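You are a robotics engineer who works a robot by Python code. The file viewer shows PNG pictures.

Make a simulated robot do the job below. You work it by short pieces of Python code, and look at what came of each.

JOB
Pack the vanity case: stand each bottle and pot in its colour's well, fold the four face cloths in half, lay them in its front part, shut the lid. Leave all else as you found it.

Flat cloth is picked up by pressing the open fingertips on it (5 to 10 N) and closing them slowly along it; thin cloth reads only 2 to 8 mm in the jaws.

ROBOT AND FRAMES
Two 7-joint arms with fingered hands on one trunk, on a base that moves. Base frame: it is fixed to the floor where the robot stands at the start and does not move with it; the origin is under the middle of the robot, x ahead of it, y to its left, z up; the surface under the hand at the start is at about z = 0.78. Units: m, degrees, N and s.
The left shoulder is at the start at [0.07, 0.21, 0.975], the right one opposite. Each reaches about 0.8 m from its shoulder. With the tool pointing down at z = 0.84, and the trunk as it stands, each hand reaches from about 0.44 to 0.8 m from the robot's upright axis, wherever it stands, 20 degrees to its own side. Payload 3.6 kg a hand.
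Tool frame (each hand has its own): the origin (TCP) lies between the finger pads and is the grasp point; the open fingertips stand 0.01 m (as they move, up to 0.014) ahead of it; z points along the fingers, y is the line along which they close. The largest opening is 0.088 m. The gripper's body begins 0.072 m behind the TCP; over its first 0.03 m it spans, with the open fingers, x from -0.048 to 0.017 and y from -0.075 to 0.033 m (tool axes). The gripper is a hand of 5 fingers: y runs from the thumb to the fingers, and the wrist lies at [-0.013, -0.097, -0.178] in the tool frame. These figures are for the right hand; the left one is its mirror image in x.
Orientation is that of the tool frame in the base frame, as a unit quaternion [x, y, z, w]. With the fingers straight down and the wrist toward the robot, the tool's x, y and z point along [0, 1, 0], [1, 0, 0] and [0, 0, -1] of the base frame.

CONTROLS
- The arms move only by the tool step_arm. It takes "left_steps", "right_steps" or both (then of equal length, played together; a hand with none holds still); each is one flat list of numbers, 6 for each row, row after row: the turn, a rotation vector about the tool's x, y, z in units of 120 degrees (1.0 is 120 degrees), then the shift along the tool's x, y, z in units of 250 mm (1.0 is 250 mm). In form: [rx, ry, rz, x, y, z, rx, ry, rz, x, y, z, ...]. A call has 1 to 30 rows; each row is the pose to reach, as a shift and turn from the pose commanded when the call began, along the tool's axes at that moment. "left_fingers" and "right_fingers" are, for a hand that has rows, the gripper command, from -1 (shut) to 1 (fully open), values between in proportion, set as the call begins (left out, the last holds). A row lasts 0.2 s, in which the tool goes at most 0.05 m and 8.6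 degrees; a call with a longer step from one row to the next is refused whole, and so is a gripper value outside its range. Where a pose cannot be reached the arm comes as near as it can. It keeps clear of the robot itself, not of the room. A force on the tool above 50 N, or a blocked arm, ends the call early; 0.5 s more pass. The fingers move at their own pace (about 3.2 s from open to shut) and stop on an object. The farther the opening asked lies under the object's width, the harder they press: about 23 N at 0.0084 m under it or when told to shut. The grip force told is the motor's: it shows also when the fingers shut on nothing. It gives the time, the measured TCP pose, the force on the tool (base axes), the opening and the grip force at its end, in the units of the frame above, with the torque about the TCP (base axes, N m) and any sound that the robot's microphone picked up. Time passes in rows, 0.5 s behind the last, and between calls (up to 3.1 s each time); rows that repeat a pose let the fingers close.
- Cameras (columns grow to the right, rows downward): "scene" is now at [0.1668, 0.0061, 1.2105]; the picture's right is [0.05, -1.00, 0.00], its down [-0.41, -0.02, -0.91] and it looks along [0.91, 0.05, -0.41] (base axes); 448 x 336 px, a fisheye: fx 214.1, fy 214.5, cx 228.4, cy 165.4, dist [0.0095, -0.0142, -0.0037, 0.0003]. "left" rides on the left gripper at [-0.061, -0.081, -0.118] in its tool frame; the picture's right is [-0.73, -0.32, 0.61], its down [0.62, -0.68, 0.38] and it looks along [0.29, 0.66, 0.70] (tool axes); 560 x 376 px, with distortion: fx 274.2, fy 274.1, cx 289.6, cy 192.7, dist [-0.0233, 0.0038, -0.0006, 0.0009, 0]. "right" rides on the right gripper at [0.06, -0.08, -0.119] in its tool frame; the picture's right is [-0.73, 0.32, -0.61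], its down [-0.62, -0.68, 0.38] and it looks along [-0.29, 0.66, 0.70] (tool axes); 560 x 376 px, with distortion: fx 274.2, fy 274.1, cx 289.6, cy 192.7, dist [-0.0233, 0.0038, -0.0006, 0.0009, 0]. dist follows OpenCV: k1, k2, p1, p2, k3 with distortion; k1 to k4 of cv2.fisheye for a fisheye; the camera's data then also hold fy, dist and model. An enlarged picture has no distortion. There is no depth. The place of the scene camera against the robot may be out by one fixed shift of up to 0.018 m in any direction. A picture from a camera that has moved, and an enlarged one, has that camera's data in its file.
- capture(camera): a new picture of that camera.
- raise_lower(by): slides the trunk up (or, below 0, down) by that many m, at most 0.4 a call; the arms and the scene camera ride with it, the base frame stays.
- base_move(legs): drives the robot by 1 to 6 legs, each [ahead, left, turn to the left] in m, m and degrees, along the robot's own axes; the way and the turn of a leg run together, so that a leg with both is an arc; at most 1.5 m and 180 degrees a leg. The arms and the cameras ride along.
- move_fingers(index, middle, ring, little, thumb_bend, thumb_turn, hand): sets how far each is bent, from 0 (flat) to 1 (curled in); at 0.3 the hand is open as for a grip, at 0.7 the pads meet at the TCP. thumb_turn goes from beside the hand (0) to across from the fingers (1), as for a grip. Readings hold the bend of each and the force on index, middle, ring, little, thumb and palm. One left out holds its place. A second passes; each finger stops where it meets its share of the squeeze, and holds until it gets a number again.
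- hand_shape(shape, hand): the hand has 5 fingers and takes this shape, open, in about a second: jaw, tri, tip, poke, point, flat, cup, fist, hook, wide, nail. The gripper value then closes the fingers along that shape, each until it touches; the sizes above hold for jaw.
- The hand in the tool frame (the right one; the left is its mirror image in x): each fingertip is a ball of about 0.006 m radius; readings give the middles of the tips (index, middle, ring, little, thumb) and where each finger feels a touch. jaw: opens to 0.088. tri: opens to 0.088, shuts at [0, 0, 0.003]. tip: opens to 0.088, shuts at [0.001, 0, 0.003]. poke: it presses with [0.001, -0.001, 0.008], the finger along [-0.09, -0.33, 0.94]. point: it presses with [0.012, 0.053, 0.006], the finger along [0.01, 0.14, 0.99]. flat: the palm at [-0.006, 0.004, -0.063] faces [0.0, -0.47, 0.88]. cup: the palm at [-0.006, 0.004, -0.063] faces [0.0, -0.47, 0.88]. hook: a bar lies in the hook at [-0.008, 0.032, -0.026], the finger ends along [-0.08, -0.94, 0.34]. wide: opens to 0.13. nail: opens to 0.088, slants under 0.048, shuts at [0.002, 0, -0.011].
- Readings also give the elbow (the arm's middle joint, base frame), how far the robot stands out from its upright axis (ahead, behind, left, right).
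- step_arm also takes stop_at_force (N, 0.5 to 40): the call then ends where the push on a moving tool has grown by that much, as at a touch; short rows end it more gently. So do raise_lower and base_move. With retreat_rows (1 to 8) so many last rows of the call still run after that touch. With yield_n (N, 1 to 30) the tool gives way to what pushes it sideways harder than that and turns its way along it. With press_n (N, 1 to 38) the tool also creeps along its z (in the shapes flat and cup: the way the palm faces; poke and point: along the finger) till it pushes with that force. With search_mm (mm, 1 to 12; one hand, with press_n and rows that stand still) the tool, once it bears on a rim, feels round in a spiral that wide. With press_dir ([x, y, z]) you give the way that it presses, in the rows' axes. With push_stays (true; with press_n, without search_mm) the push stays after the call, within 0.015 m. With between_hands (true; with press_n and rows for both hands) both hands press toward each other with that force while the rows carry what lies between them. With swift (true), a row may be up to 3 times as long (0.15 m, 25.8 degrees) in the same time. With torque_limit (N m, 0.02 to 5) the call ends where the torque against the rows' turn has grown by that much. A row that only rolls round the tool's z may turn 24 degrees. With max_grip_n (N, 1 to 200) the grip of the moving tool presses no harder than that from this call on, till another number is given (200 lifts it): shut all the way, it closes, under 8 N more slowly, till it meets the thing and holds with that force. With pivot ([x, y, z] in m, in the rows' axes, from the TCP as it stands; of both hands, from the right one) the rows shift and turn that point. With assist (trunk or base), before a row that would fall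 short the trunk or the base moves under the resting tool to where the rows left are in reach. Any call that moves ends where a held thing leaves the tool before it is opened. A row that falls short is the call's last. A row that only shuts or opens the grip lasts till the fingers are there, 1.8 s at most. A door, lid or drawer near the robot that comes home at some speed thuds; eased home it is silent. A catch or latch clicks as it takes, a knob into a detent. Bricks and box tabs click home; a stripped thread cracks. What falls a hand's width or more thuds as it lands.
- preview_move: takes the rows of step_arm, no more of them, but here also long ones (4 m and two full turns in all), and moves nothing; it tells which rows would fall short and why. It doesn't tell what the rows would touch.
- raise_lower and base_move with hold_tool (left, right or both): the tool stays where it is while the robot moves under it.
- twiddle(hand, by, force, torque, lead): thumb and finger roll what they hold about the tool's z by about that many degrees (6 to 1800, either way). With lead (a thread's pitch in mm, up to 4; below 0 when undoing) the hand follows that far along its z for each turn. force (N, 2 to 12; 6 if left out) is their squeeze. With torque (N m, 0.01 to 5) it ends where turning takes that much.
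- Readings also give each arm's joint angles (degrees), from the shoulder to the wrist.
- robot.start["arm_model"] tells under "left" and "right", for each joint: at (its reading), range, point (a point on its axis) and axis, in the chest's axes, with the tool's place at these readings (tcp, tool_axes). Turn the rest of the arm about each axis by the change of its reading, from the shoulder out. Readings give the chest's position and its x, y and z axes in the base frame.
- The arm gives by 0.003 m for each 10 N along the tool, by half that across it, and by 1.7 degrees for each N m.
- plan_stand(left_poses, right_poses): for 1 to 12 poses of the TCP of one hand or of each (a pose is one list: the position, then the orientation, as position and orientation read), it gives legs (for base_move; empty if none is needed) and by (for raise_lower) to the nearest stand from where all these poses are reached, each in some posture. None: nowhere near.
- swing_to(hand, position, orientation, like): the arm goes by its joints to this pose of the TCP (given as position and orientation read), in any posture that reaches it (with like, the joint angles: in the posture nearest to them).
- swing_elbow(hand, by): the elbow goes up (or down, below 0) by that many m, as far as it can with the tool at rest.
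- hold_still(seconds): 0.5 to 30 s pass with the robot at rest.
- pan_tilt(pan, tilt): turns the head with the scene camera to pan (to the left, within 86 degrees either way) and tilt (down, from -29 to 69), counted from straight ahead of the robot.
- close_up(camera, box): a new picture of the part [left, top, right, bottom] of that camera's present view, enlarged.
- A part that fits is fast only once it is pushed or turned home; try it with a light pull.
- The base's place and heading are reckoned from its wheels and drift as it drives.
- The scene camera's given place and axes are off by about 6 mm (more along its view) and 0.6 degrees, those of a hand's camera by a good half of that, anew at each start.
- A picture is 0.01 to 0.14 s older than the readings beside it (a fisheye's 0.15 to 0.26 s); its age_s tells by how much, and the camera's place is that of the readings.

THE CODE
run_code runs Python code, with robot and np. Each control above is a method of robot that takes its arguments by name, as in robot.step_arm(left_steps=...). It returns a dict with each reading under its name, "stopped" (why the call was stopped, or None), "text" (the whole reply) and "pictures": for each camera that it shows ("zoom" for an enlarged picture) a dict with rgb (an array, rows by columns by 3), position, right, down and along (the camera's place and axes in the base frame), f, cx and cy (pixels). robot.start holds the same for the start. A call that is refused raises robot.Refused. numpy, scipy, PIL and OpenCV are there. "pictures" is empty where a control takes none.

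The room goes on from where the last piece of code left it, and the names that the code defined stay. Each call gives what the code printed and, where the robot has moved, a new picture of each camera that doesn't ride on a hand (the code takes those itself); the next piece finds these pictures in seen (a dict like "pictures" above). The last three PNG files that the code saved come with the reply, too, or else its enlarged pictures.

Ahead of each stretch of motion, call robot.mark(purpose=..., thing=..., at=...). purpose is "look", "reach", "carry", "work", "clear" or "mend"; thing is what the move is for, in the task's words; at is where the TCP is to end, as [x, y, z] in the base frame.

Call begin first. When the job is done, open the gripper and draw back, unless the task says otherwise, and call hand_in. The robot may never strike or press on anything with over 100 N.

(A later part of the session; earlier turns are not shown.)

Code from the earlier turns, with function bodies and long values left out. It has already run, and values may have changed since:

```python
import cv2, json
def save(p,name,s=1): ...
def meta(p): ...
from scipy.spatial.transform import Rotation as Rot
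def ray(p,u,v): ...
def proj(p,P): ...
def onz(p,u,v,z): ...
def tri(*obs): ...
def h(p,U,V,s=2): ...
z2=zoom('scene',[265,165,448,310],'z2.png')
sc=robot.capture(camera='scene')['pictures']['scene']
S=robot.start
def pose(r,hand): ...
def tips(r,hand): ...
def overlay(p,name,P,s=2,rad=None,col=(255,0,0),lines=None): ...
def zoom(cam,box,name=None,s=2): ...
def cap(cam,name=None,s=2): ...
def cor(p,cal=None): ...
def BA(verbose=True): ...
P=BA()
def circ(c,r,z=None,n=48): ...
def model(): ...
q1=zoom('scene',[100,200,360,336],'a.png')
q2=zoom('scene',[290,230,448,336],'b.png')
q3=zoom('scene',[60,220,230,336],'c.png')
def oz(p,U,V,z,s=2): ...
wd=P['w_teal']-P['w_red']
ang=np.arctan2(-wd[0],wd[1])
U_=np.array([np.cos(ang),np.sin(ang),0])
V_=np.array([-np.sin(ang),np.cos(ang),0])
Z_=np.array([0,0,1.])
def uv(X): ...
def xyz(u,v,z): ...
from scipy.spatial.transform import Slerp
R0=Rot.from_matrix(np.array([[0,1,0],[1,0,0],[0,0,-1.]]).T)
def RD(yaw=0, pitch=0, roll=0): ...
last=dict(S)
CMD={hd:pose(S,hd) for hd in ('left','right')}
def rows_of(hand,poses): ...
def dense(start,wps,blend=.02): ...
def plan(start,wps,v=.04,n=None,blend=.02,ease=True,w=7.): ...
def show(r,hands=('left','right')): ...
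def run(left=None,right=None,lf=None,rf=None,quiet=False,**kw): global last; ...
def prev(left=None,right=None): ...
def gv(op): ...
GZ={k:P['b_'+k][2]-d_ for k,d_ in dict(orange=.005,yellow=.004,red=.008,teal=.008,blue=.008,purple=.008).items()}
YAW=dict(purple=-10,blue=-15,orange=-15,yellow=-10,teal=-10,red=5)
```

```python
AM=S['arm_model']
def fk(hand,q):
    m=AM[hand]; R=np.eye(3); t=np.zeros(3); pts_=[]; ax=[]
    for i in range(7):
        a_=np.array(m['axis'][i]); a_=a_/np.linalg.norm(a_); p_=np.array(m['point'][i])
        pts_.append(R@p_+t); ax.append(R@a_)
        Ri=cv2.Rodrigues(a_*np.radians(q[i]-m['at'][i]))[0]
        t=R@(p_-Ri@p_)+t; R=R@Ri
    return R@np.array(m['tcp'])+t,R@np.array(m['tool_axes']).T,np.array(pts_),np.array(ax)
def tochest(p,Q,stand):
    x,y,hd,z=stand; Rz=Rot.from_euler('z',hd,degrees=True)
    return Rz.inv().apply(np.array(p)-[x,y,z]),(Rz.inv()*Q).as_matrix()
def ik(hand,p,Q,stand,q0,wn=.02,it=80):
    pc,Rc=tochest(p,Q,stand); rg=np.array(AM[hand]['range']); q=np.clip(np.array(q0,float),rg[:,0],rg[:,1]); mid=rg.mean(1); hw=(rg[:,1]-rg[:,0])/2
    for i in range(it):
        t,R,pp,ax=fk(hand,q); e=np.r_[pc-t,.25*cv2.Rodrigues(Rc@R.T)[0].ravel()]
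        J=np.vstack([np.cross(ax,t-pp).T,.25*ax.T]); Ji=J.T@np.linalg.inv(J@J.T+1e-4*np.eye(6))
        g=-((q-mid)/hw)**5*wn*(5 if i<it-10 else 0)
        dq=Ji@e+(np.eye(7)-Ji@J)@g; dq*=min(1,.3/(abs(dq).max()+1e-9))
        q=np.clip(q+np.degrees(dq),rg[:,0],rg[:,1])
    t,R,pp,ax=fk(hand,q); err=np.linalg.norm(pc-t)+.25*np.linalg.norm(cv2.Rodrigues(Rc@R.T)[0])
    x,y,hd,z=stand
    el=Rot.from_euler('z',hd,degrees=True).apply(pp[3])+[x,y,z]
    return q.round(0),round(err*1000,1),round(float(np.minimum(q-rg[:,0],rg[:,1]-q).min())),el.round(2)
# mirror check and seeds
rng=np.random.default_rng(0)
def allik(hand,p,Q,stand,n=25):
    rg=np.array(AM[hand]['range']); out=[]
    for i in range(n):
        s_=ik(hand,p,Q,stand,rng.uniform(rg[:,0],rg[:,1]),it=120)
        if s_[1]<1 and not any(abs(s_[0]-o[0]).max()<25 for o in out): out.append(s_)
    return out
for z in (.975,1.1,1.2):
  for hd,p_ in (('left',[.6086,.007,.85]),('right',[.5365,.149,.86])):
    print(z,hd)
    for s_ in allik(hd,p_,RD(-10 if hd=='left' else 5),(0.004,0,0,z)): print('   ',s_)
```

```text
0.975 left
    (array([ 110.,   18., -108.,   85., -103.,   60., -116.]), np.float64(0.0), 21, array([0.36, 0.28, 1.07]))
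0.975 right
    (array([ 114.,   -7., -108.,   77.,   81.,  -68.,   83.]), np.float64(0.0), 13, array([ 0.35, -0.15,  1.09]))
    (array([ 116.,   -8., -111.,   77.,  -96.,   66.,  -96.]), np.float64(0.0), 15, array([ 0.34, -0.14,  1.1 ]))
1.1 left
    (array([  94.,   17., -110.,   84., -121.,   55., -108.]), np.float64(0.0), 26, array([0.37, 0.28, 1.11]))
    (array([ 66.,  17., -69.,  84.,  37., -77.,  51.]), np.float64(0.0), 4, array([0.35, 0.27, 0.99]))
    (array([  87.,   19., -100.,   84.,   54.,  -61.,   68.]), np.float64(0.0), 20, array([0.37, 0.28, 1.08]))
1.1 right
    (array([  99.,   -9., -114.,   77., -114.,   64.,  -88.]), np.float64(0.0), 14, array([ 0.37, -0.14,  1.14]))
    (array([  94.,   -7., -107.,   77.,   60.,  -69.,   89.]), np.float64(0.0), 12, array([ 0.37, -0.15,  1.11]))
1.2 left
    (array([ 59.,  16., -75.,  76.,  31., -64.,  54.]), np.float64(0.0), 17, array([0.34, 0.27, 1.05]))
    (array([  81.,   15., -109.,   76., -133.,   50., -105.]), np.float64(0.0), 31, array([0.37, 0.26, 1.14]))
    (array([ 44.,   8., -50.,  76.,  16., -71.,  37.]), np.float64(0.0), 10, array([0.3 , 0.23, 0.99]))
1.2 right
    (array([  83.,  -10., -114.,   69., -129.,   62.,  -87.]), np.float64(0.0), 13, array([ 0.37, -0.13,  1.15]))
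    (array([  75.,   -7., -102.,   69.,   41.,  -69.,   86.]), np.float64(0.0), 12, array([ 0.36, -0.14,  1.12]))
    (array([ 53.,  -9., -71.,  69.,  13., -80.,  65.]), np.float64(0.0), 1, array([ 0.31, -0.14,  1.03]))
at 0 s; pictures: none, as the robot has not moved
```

```python
qs=np.array(S['left_joint angles'])
for z in (.975,1.075):
    st=(0.004,0,0,z); print('trunk',z)
    for k in ('purple','blue','orange','yellow','teal','red'):
        hd='right' if k=='red' else 'left'; Q=RD(YAW[k]); b_=P['b_'+k]; w_=P['w_'+k]
        print(k,[ik(hd,p_,Q,st,[110,18,-108,85,77,-60,64])[1:3] for p_ in ([b_[0],b_[1],GZ[k]],[b_[0],b_[1],GZ[k]+.06],[w_[0],w_[1],GZ[k]+.06],[w_[0],w_[1],GZ[k]])])
for tgt in ([.58,.2,1.0],[.6,.095,.96],[.55,.25,1.05]):
    q1=ik('left',tgt,RD(-15),(0.004,0,0,.975),[130,25,-120,85,90,-60,50]); print(tgt,q1)
    for s_ in np.linspace(0,1,9):
        t,R,pp,ax=fk('left',qs+(q1[0]-qs)*s_); print('   ',(t+[.004,0,.975]).round(2),R[:,2].round(2),(pp[3]+[0,0,.975]).round(2))
```

```text
trunk 0.975
purple [(np.float64(0.0), 18), (np.float64(0.0), 16), (np.float64(0.0), 17), (np.float64(0.0), 21)]
blue [(np.float64(0.0), 19), (np.float64(0.0), 17), (np.float64(0.0), 17), (np.float64(0.0), 21)]
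orange [(np.float64(0.0), 21), (np.float64(0.0), 17), (np.float64(0.0), 17), (np.float64(0.0), 21)]
yellow [(np.float64(0.0), 16), (np.float64(0.0), 16), (np.float64(0.0), 18), (np.float64(0.0), 22)]
teal [(np.float64(0.0), 15), (np.float64(0.0), 14), (np.float64(0.0), 15), (np.float64(0.0), 21)]
red [(np.float64(0.0), 13), (np.float64(0.0), 11), (np.float64(0.0), 14), (np.float64(0.0), 18)]
trunk 1.075
purple [(np.float64(0.0), 20), (np.float64(0.0), 18), (np.float64(0.0), 24), (np.float64(0.0), 29)]
blue [(np.float64(0.0), 23), (np.float64(0.0), 21), (np.float64(0.0), 23), (np.float64(0.0), 27)]
orange [(np.float64(0.0), 28), (np.float64(0.0), 24), (np.float64(0.0), 23), (np.float64(0.0), 27)]
yellow [(np.float64(0.0), 16), (np.float64(0.0), 17), (np.float64(0.0), 24), (np.float64(0.0), 29)]
teal [(np.float64(0.0), 16), (np.float64(0.0), 16), (np.float64(0.0), 24), (np.float64(0.0), 29)]
red [(np.float64(0.0), 13), (np.float64(0.0), 13), (np.float64(0.0), 20), (np.float64(0.0), 22)]
[0.58, 0.2, 1.0] (array([ 124.,   46., -102.,   90.,   96.,  -70.,   30.]), np.float64(0.0), 11, array([0.27, 0.41, 1.1 ]))
    [0.52 0.23 1.17] [ 0. -0. -1.] [0.18 0.36 1.22]
    [0.47 0.39 1.19] [ 0.13 -0.08 -0.99] [0.1  0.42 1.2 ]
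    [0.42 0.51 1.15] [ 0.22 -0.22 -0.95] [0.05 0.47 1.14]
    [0.41 0.56 1.07] [ 0.24 -0.39 -0.89] [0.04 0.5  1.07]
    [0.45 0.54 0.99] [ 0.19 -0.53 -0.82] [0.07 0.52 1.01]
    [0.5  0.46 0.95] [ 0.08 -0.6  -0.8 ] [0.13 0.51 0.98]
    [0.55 0.35 0.95] [-0.04 -0.53 -0.85] [0.19 0.49 0.98]
    [0.57 0.26 0.97] [-0.07 -0.32 -0.94] [0.24 0.46 1.03]
    [0.58 0.19 1.  ] [-0.   -0.01 -1.  ] [0.26 0.41 1.1 ]
[0.6, 0.095, 0.96] (array([ 118.,   32., -102.,   87.,   90.,  -66.,   43.]), np.float64(0.0), 15, array([0.32, 0.35, 1.1 ]))
    [0.52 0.23 1.17] [ 0. -0. -1.] [0.18 0.36 1.22]
    [0.48 0.4  1.19] [ 0.14 -0.12 -0.98] [0.11 0.43 1.19]
    [0.43 0.52 1.13] [ 0.23 -0.28 -0.93] [0.06 0.48 1.13]
    [0.43 0.56 1.03] [ 0.25 -0.47 -0.85] [0.06 0.51 1.05]
    [0.48 0.52 0.95] [ 0.18 -0.62 -0.76] [0.1  0.52 0.98]
    [0.55 0.41 0.91] [ 0.04 -0.67 -0.74] [0.17 0.5  0.95]
    [0.59 0.28 0.91] [-0.1  -0.59 -0.8 ] [0.24 0.46 0.97]
    [0.6  0.16 0.93] [-0.13 -0.36 -0.93] [0.3  0.41 1.02]
    [0.6  0.09 0.96] [-0.01 -0.01 -1.  ] [0.31 0.35 1.1 ]
[0.55, 0.25, 1.05] (array([ 133.,   52., -104.,   88.,  102.,  -76.,   22.]), np.float64(0.0), 5, array([0.23, 0.43, 1.11]))
    [0.52 0.23 1.17] [ 0. -0. -1.] [0.18 0.36 1.22]
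    [0.46 0.39 1.2 ] [ 0.13 -0.07 -0.99] [0.1  0.42 1.2 ]
    [0.41 0.51 1.17] [ 0.22 -0.21 -0.95] [0.04 0.46 1.15]
    [0.39 0.56 1.09] [ 0.25 -0.38 -0.89] [0.03 0.5  1.08]
    [0.42 0.55 1.02] [ 0.2  -0.52 -0.83] [0.05 0.51 1.02]
    [0.48 0.48 0.98] [ 0.1  -0.59 -0.8 ] [0.11 0.52 0.99]
    [0.52 0.39 0.99] [-0.01 -0.52 -0.85] [0.17 0.5  1.  ]
    [0.55 0.3  1.02] [-0.05 -0.32 -0.95] [0.21 0.47 1.04]
    [0.55 0.25 1.05] [ 0.01 -0.01 -1.  ] [0.23 0.43 1.11]
at 0 s; pictures: none, as the robot has not moved
```

```python
b_=P['b_blue']
robot.mark(purpose='reach',thing='blue bottle',at=[float(b_[0]),float(b_[1]),float(GZ['blue'])])
r=robot.hand_shape(shape='tri',hand='left'); last=r
print(r['left_fingertips'],r['left_bend'],r['left_opening'])
tgt=[float(b_[0])-.01,float(b_[1])+.015,.97]; Q=RD(-15)
q1=ik('left',tgt,Q,(0.004,0,0,.975),[130,25,-120,85,90,-60,50]); print(q1)
try:
    r=robot.swing_to(hand='left',position=tgt,orientation=[float(x) for x in Q.as_quat()],like=[float(x) for x in q1[0]]); last=r
    print(r['text'])
except robot.Refused as e: print('refused',e)
```

```text
[[-0.007, 0.0489, 0.0019], [0.0069, 0.05, 0.0027], [0.021, -0.007, -0.0423], [0.0307, -0.0072, -0.0469], [-0.0005, -0.0497, 0.0014]] [0.31, 0.3, 0.92, 0.93, 0.3, 0.97] 0.0862
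(array([ 120.,   34., -102.,   87.,   91.,  -67.,   40.]), np.float64(0.0), 14, array([0.31, 0.36, 1.1 ]))
t: 5.6
left_position: [0.5997, 0.11, 0.9704]
left_orientation: [0.794, 0.608, -0.001, -0.001]
left_wrist_force: [0.1, 0.2, -0.1]
left_ft_torque: [-0.05, -0.01, 0.0]
left_opening: 0.0862
left_grip_force: 0.1
left_shape: tri
left_bend: [0.31, 0.3, 0.95, 0.96, 0.3, 0.97]
left_finger forces: [0.1, 0.0, 0.0, 0.0, 0.1, 0.0]
left_fingertips: [[-0.007, 0.0489, 0.0019], [0.0069, 0.05, 0.0027], [0.0208, -0.0053, -0.0473], [0.0311, -0.007, -0.0513], [-0.0005, -0.0497, 0.0014]]
left_joint angles: [117.0, 34.3, -97.8, 87.0, 88.6, -69.5, 40.2]
left_elbow: [0.312, 0.359, 1.095]
right_position: [0.5345, -0.1393, 1.1136]
right_orientation: [0.707, 0.707, -0.002, -0.001]
right_wrist_force: [-0.2, 0.4, -0.4]
right_ft_torque: [-0.05, -0.04, -0.03]
right_opening: 0.0877
right_grip_force: 0.1
right_shape: jaw
right_bend: [0.3, 0.3, 0.3, 0.3, 0.3, 0.97]
right_finger forces: [0.0, 0.1, 0.0, 0.0, 0.1, 0.0]
right_fingertips: [[0.0044, 0.0493, 0.0023], [-0.0088, 0.0499, 0.003], [-0.0233, 0.0504, 0.0004], [-0.0365, 0.0479, -0.0162], [-0.0003, -0.0496, 0.0009]]
right_joint angles: [154.5, 26.3, -127.7, 83.0, 118.9, -70.9, 43.4]
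right_elbow: [0.209, -0.326, 1.226]
trunk travel left (down, up): [-0.511, 0.429]
robot x, y, heading: [-0.0006, 0.0006, 0.3]
stands out: [0.66, 0.27, 0.43, 0.4]
chest position: [0.0029, 0.0001, 0.9759]
chest axes: [[1.0, 0.0, -0.0029], [0.0, 1.0, -0.0001], [0.0029, 0.0001, 1.0]]
head pan, tilt: [2.9, 24.3]
at 6 s; pictures: scene
```

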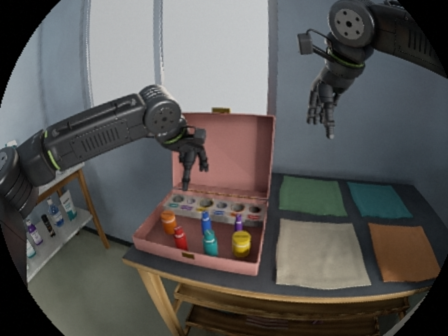

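```python
CMD['left']=(np.array(tgt),Q)
dims={'orange':(.019,.019,.014),'red':(.015,.010,.02),'blue':(.0125,.0085,.02),'teal':(.017,.0113,.02),'purple':(.010,.008,.02),'yellow':(.0215,.0215,.013)}
wr={k:v[0]+.002 for k,v in dims.items()}
def model(skip=()):
    L=[]
    for k,(rb,rc,hc) in dims.items():
        c_=P['b_'+k]
        if k not in skip: L+= [circ(c_,rc),circ(c_,rb,.786)]
        L.append(circ(P['w_'+k],wr[k]+.001))
    return L
l1=cap('left'); overlay(cor(l1),'a.png',tips(last,'left')[[0,1,4]],s=3,rad=.006,lines=model(),col=(0,255,0))
s1=zoom('scene',[150,130,280,260]); overlay(cor(s1),'b.png',tips(last,'left')[[0,1,4]],s=3,rad=.006,lines=model(),col=(0,255,0))
```

```text
at 6 s; pictures: a.png, b.png
```

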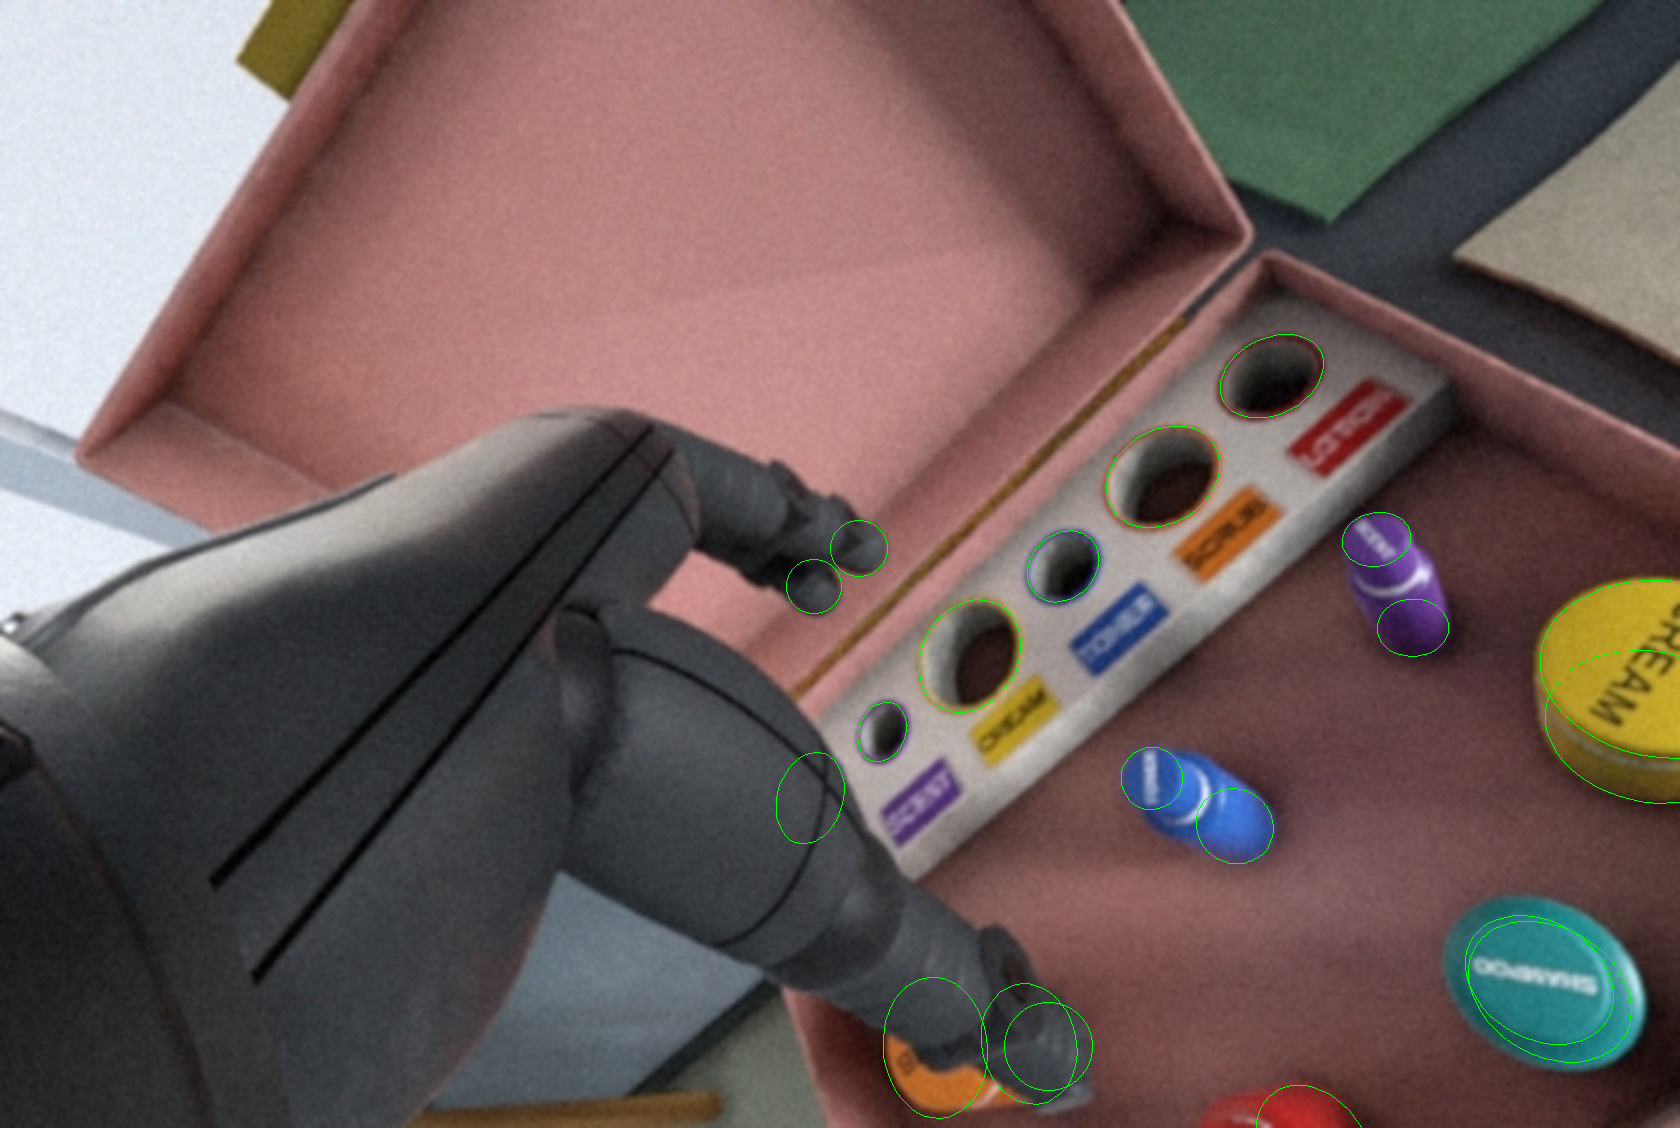

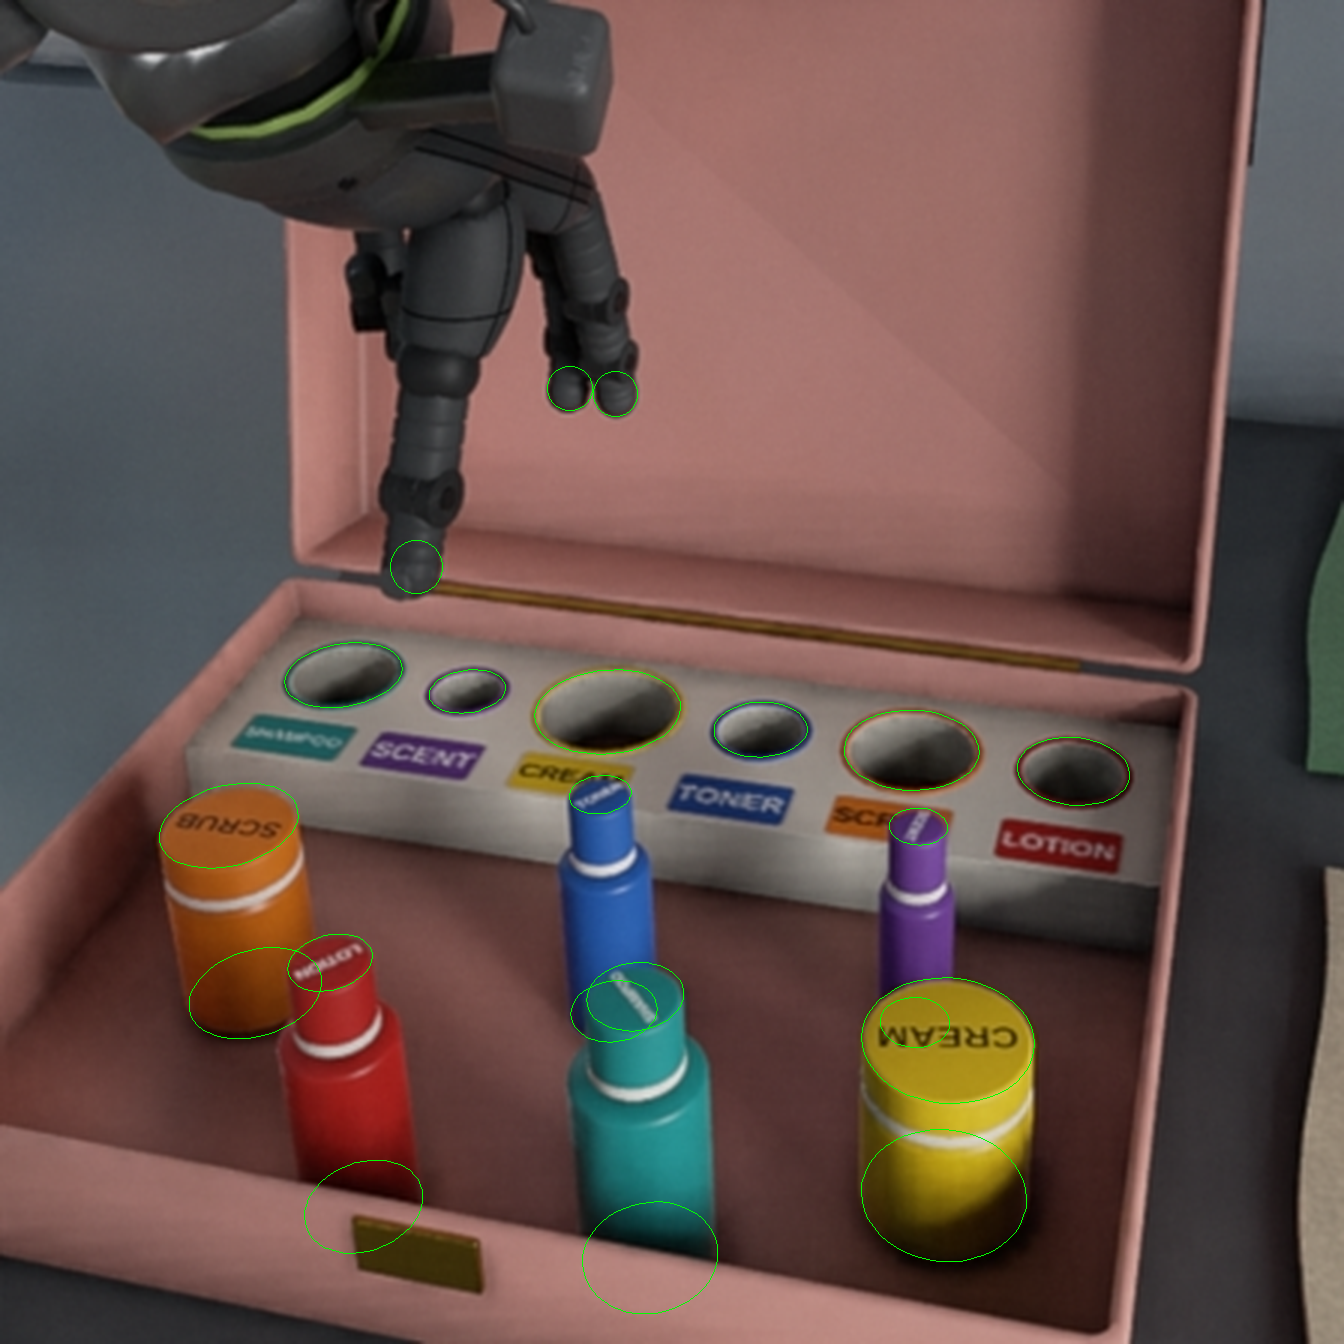

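```python
def yoff(k): r_=dims[k][1]+.006; return (r_-np.sqrt(r_**2-.007**2))/2
def gpos(k,where,Q,dz=0):
    c_=P[where+'_'+k]; return np.array([c_[0],c_[1],GZ[k]+dz])-Q.apply([0,yoff(k),0])
k='blue'; Q=RD(-15)
ps=plan(CMD['left'],[(gpos(k,'b',Q,.045),Q),(gpos(k,'b',Q),Q)],v=.022)
print(len(ps)); r=run(left=ps,lf=gv(.04))
print(r['left_fingertips'])
l2=cap('left'); overlay(cor(l2),'a.png',tips(last,'left')[[0,1,4]],s=2,rad=.006,lines=model(),col=(0,255,0))
s2=zoom('scene',[175,185,245,255]); overlay(cor(s2),'b.png',tips(last,'left')[[0,1,4]],s=2,rad=.006,lines=model(),col=(0,255,0))
```

```text
7
t 7.6 stopped None
  left [0.6085 0.0948 0.855 ] uv [0.5823 0.2004 0.855 ] err mm [-0.1 -0.1 -0.1] deg 0.2 F [-0.1, 0.0, 0.3] open 0.0403 grip 0.1 ff [0.0, 0.1, 0.0, 0.0, 0.0, 0.0]
[[-0.0071, 0.0259, 0.003], [0.0074, 0.0263, 0.0023], [0.0208, -0.0053, -0.0473], [0.0296, -0.0071, -0.0522], [0.0002, -0.0265, 0.0018]]
at 8 s; pictures: scene, a.png, b.png
```

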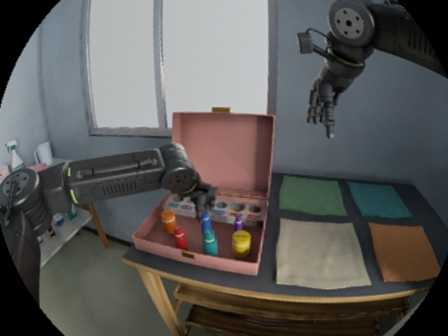

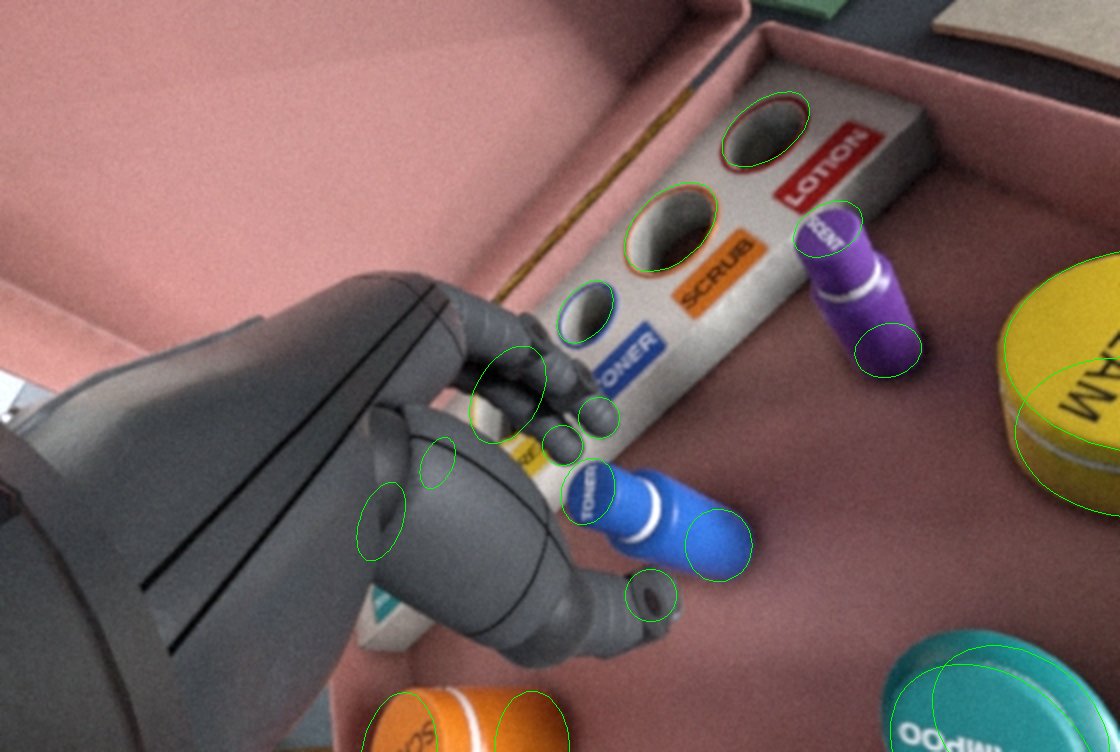

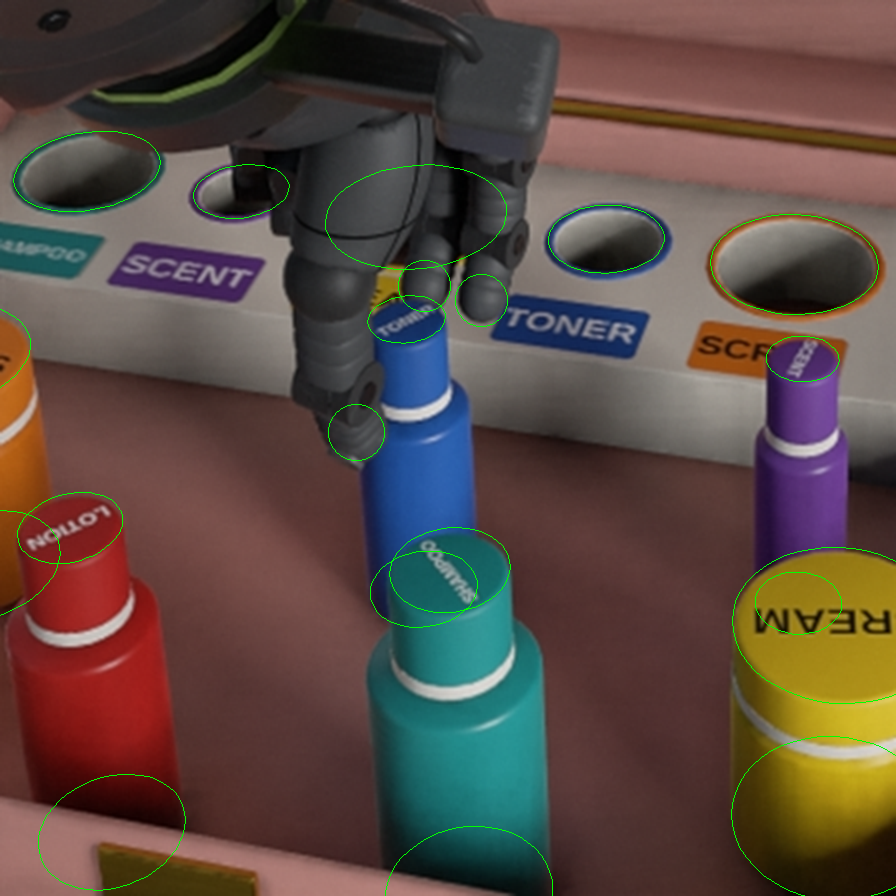

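```python
r=run(left=[CMD['left']],lf=-1,max_grip_n=8)
print(r['text'])
l2=cap('left'); overlay(cor(l2),'a.png',tips(last,'left')[[0,1,4]],s=2,rad=.006,lines=model(),col=(0,255,0))
s2=zoom('scene',[175,185,245,255]); overlay(cor(s2),'b.png',tips(last,'left')[[0,1,4]],s=2,rad=.006,lines=model(),col=(0,255,0))
```

```text
t 10.1 stopped None
  left [0.6086 0.0948 0.8552] uv [0.5824 0.2004 0.8552] err mm [ 0.  -0.1  0.1] deg 0.2 F [-0.1, 0.1, 0.6] open 0.01 grip 6.8 ff [2.2, 4.6, 0.1, 0.0, 6.6, 0.0]
t: 10.1
left_position: [0.6086, 0.0948, 0.8552]
left_orientation: [0.794, 0.608, -0.001, -0.001]
left_wrist_force: [-0.1, 0.1, 0.6]
left_mean force: [0.0, 0.12, 0.66]
left_ft_torque: [0.01, 0.01, 0.01]
left_opening: 0.01
left_grip_force: 6.8
left_shape: tri
left_bend: [0.67, 0.68, 0.99, 1.0, 0.63, 1.0]
left_finger forces: [2.2, 4.6, 0.1, 0.0, 6.6, 0.0]
left_fingertips: [[-0.0075, 0.0102, 0.0033], [0.0084, 0.0079, 0.0037], [0.0218, -0.0058, -0.0523], [0.0299, -0.0072, -0.0571], [-0.0005, -0.0142, 0.0026]]
left_touch: [[-0.0052, 0.0064, 0.0042], [0.0055, 0.0043, 0.0043], -, -, [-0.0005, -0.0098, 0.0024]]
left_joint angles: [107.2, 34.0, -103.5, 92.3, 76.7, -59.3, 49.6]
left_elbow: [0.33, 0.358, 1.049]
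right_position: [0.5345, -0.1393, 1.1136]
right_orientation: [0.707, 0.707, -0.002, -0.001]
right_wrist_force: [-0.2, 0.1, -0.3]
right_mean force: [-0.08, 0.29, -0.32]
right_ft_torque: [-0.02, -0.03, -0.02]
right_opening: 0.0877
right_grip_force: 0.1
right_shape: jaw
right_bend: [0.3, 0.3, 0.3, 0.3, 0.3, 0.97]
right_finger forces: [0.0, 0.0, 0.0, 0.0, 0.1, 0.1]
right_fingertips: [[0.0044, 0.0493, 0.0023], [-0.0088, 0.0499, 0.003], [-0.0233, 0.0504, 0.0004], [-0.0365, 0.0479, -0.0162], [-0.0003, -0.0496, 0.0009]]
right_joint angles: [154.5, 26.3, -127.7, 82.8, 119.0, -71.1, 43.3]
right_elbow: [0.209, -0.325, 1.225]
left joints allow a turn about the tool's z of: [80.0, -80.0]
trunk travel left (down, up): [-0.511, 0.429]
robot x, y, heading: [-0.0006, 0.0006, 0.3]
stands out: [0.65, 0.27, 0.43, 0.4]
chest position: [0.0029, -0.0, 0.9749]
chest axes: [[1.0, 0.0, -0.0029], [0.0, 1.0, 0.0], [0.0029, 0.0, 1.0]]
head pan, tilt: [2.9, 24.3]
at 10 s; pictures: scene, a.png, b.png
```

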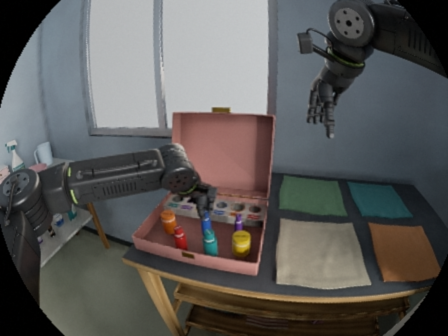

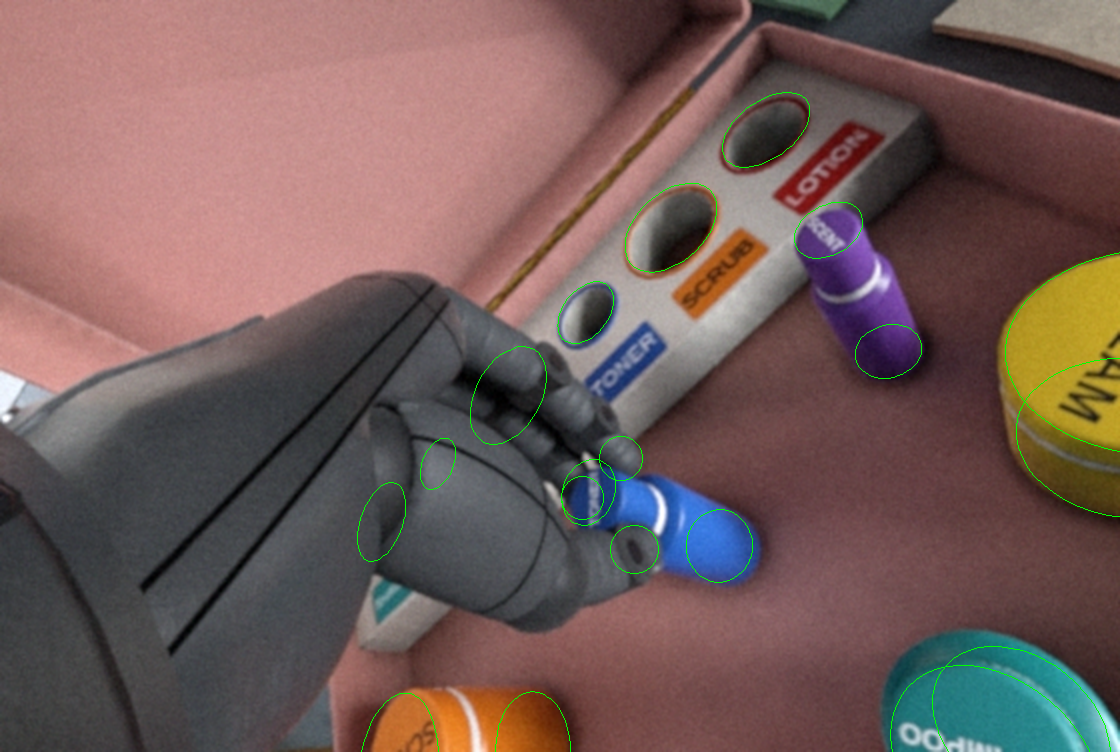

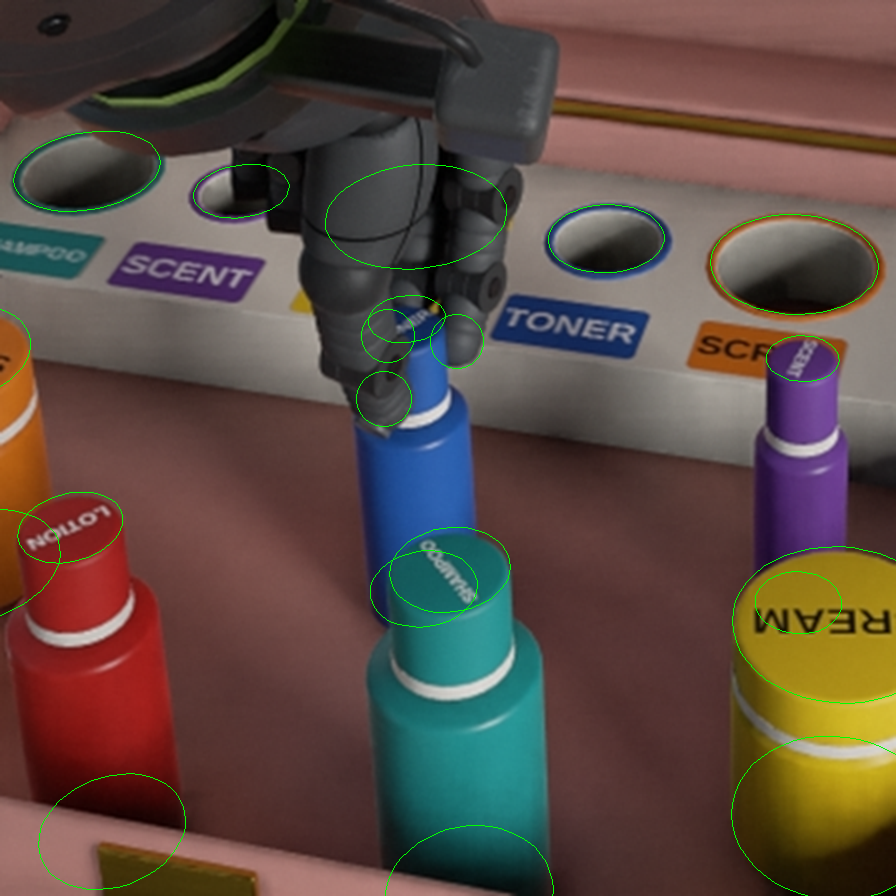

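```python
def carry(k,hd,Q,off=(0,0,0),lift=.042,hov=.032,via=None):
    p0,Q0=CMD[hd]; w_=P['w_'+k]; e=np.array([w_[0],w_[1],GZ[k]])-Q.apply(off)
    robot.mark(purpose='carry',thing=k+(' pot' if k in('orange','yellow') else ' bottle'),at=[float(x) for x in e])
    wps=[(p0+[0,0,lift],Q0)]+[(x,Q) for x in (via or [])]+[(e+[0,0,lift+.004],Q),(e+[0,0,hov],Q)]
    return run(**{hd:plan(CMD[hd],wps,v=.028,blend=.016)})
def look(k,hd,box=None):
    w_=P['w_'+k]; L=[circ(w_,wr[k]+.001)]
    ph=cap(hd); u_,v_=proj(cor(ph),w_+[0,0,.02])[0]
    zh=zoom(hd,[int(max(u_-90,0)),int(max(v_-60,0)),int(min(u_+90,560)),int(min(v_+60,376))])
    u_,v_=proj(cor(sc),w_+[0,0,.025])[0]; zs_=zoom('scene',[int(u_-25),int(v_-25),int(u_+25),int(v_+25)])
    overlay(cor(zh),'a.png',None,s=2,lines=L,col=(0,255,0)); overlay(cor(zs_),'b.png',None,s=2,lines=L,col=(0,255,0))
    return zh,zs_
r=carry('blue','left',RD(-15),off=(0,-.001,0))
zh,zs_=look('blue','left')
```

```text
t 13.2 stopped None
  left [0.7145 0.0597 0.8868] uv [0.6929 0.1845 0.8868] err mm [-0.1  0.5 -0.3] deg 0.2 F [0.1, -0.1, -0.2] open 0.0095 grip 7.8 ff [2.1, 5.0, 0.0, 0.0, 7.8, 0.1]
at 13 s; pictures: scene, a.png, b.png
```

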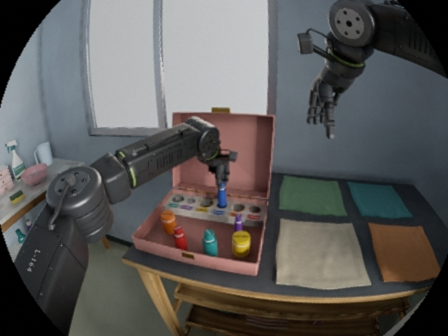

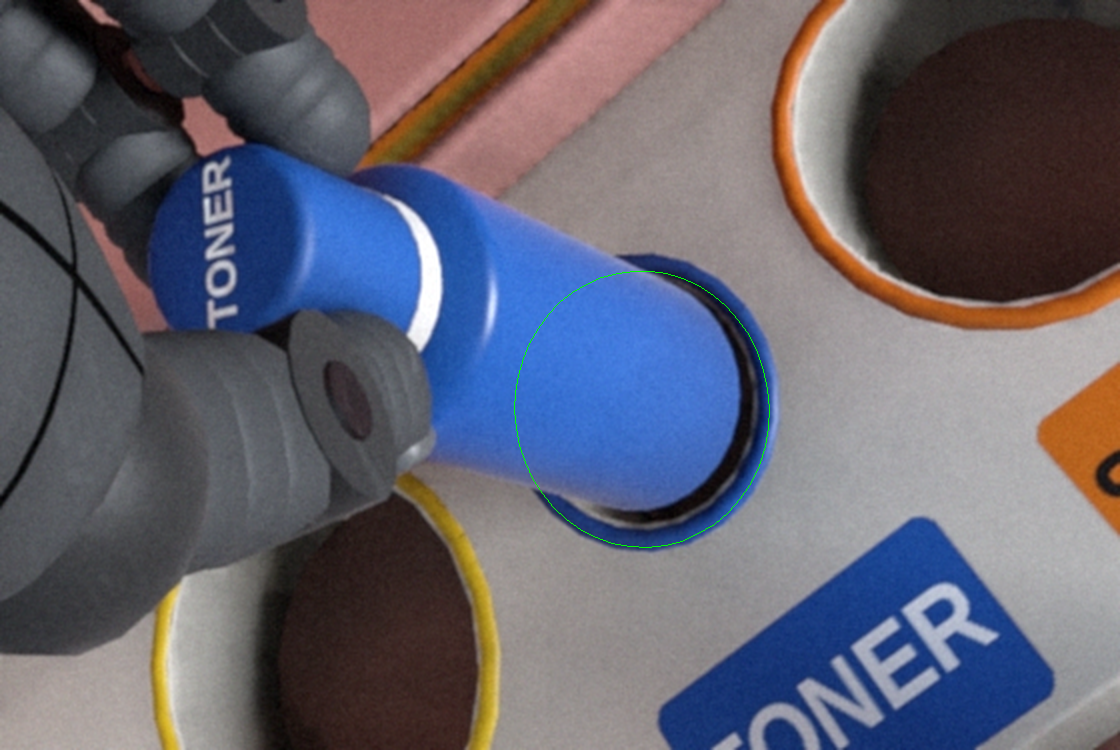

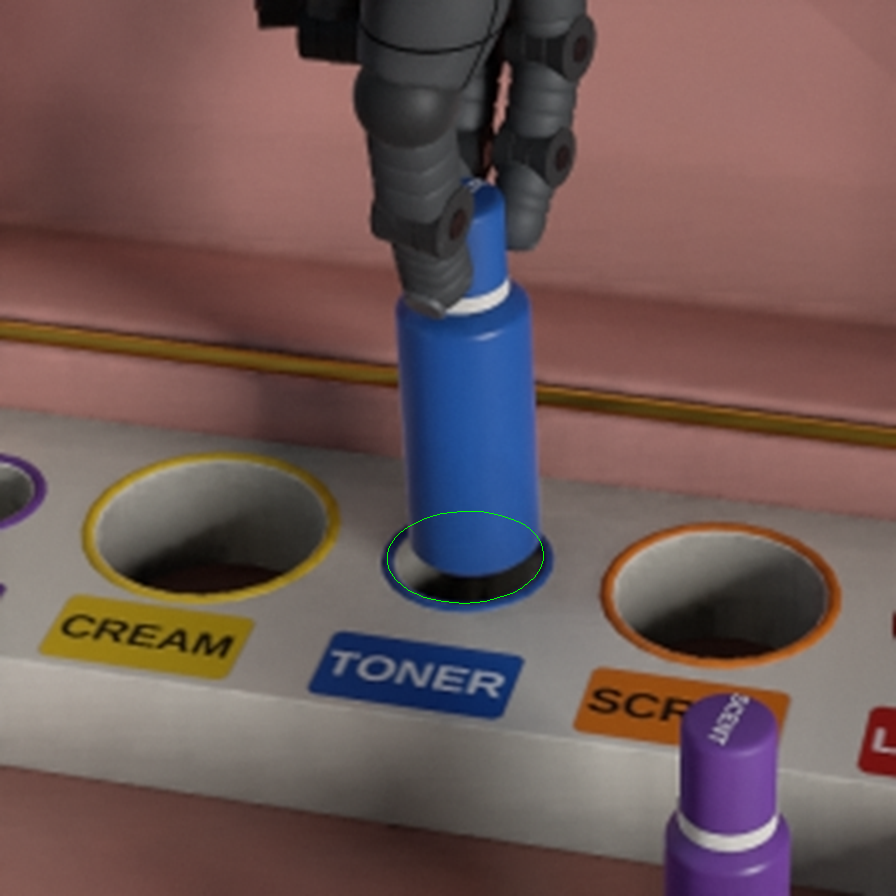

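```python
def axisfit(views,zs=(.814,.87)):
    pl=[]
    for p,(a1,a2),(b1,b2) in views:
        q=cor(p); o=q['position']
        n1=np.cross(ray(*h(q,*a1))[1],ray(*h(q,*a2))[1]); n2=np.cross(ray(*h(q,*b1))[1],ray(*h(q,*b2))[1])
        n1/=np.linalg.norm(n1); n2/=np.linalg.norm(n2)
        if n1@n2<0: n2=-n2
        n=n1+n2; n/=np.linalg.norm(n); pl.append((n,n@o))
    out=[]
    for z in zs:
        A=np.array([n[:2] for n,d_ in pl]); bb=np.array([d_-n[2]*z for n,d_ in pl]); out.append(np.r_[np.linalg.lstsq(A,bb,rcond=None)[0],z])
    return np.array(out)
ax=axisfit([(zh,((490,199),(640,268)),((435,463),(600,503))),(zs_,((399,320),(411,535)),((531,320),(540,535)))])
print(ax,(ax-P['w_blue'])*1000)
wc=tri(h(cor(zh),642,402),h(cor(zs_),467,558)); print(wc,P['w_blue'])
L=[circ(ax[0],.0125,.818),circ(ax[1],.0125),circ(ax[0],.0125,.812)]
overlay(cor(zh),'a.png',None,s=2,lines=L,col=(0,255,0)); overlay(cor(zs_),'b.png',None,s=2,lines=L,col=(0,255,0))
```

```text
[[0.7121 0.0572 0.814 ]
 [0.7109 0.0583 0.87  ]] [[-1.5005 -2.3004  1.8669]
 [-2.7249 -1.1466 57.8669]]
(array([0.7135, 0.059 , 0.8117]), [0.2, 0.2]) [0.7136 0.0595 0.8121]
at 13 s; pictures: a.png, b.png
```

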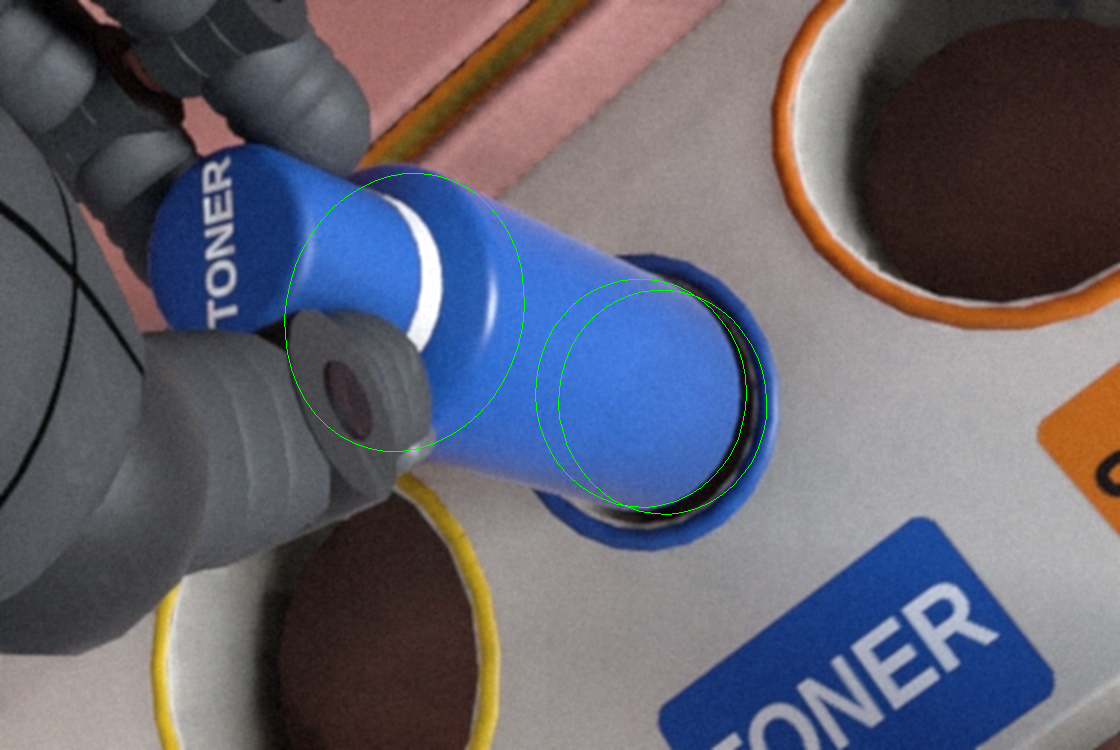

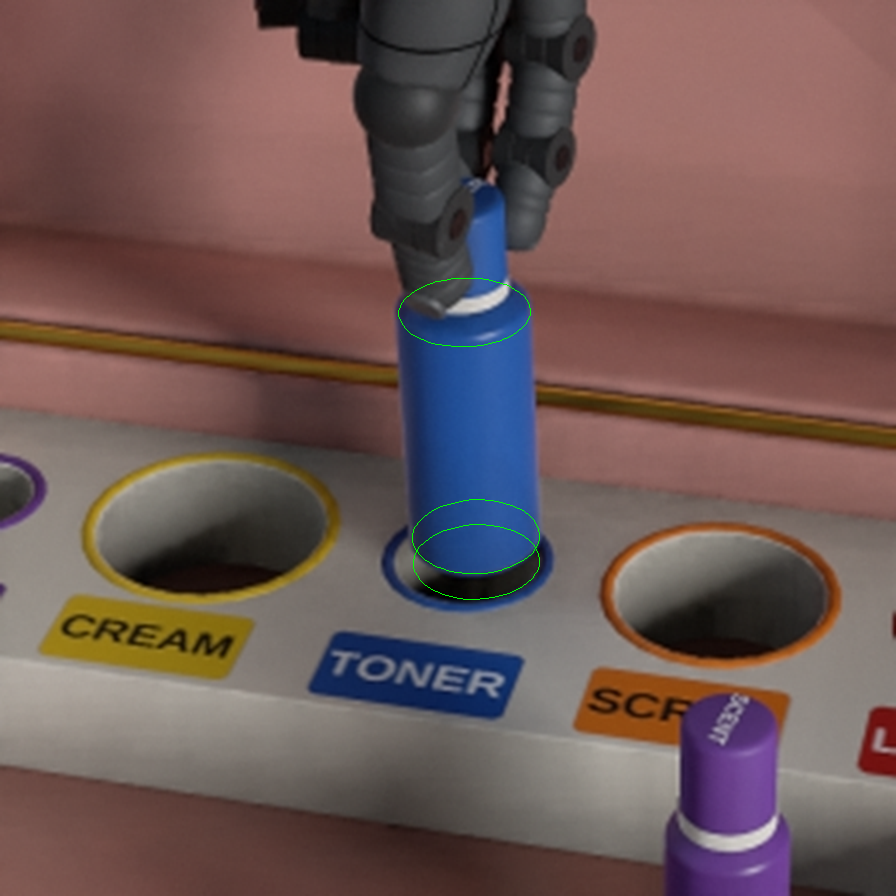

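```python
def insert(k,hd,dxy,dz=0.):
    p0,Q=CMD[hd]; p1=p0+[dxy[0],dxy[1],-.002]; e=np.array([p1[0],p1[1],GZ[k]+dz])
    ps=[(p1,Q)]+plan((p1,Q),[(e,Q)],v=.008,ease=False)
    return run(**{hd:ps},stop_at_force=4)
r=insert('blue','left',(.0015,.0016))
zh,zs_=look('blue','left')
```

```text
t 15.3 stopped None
  left [0.7161 0.061  0.8553] uv [0.6942 0.186  0.8553] err mm [0.  0.2 0.2] deg 0.2 F [0.0, -0.1, 0.1] open 0.0103 grip 8.0 ff [1.8, 5.6, 0.0, 0.0, 8.2, 0.0]
at 15 s; pictures: scene, a.png, b.png
```

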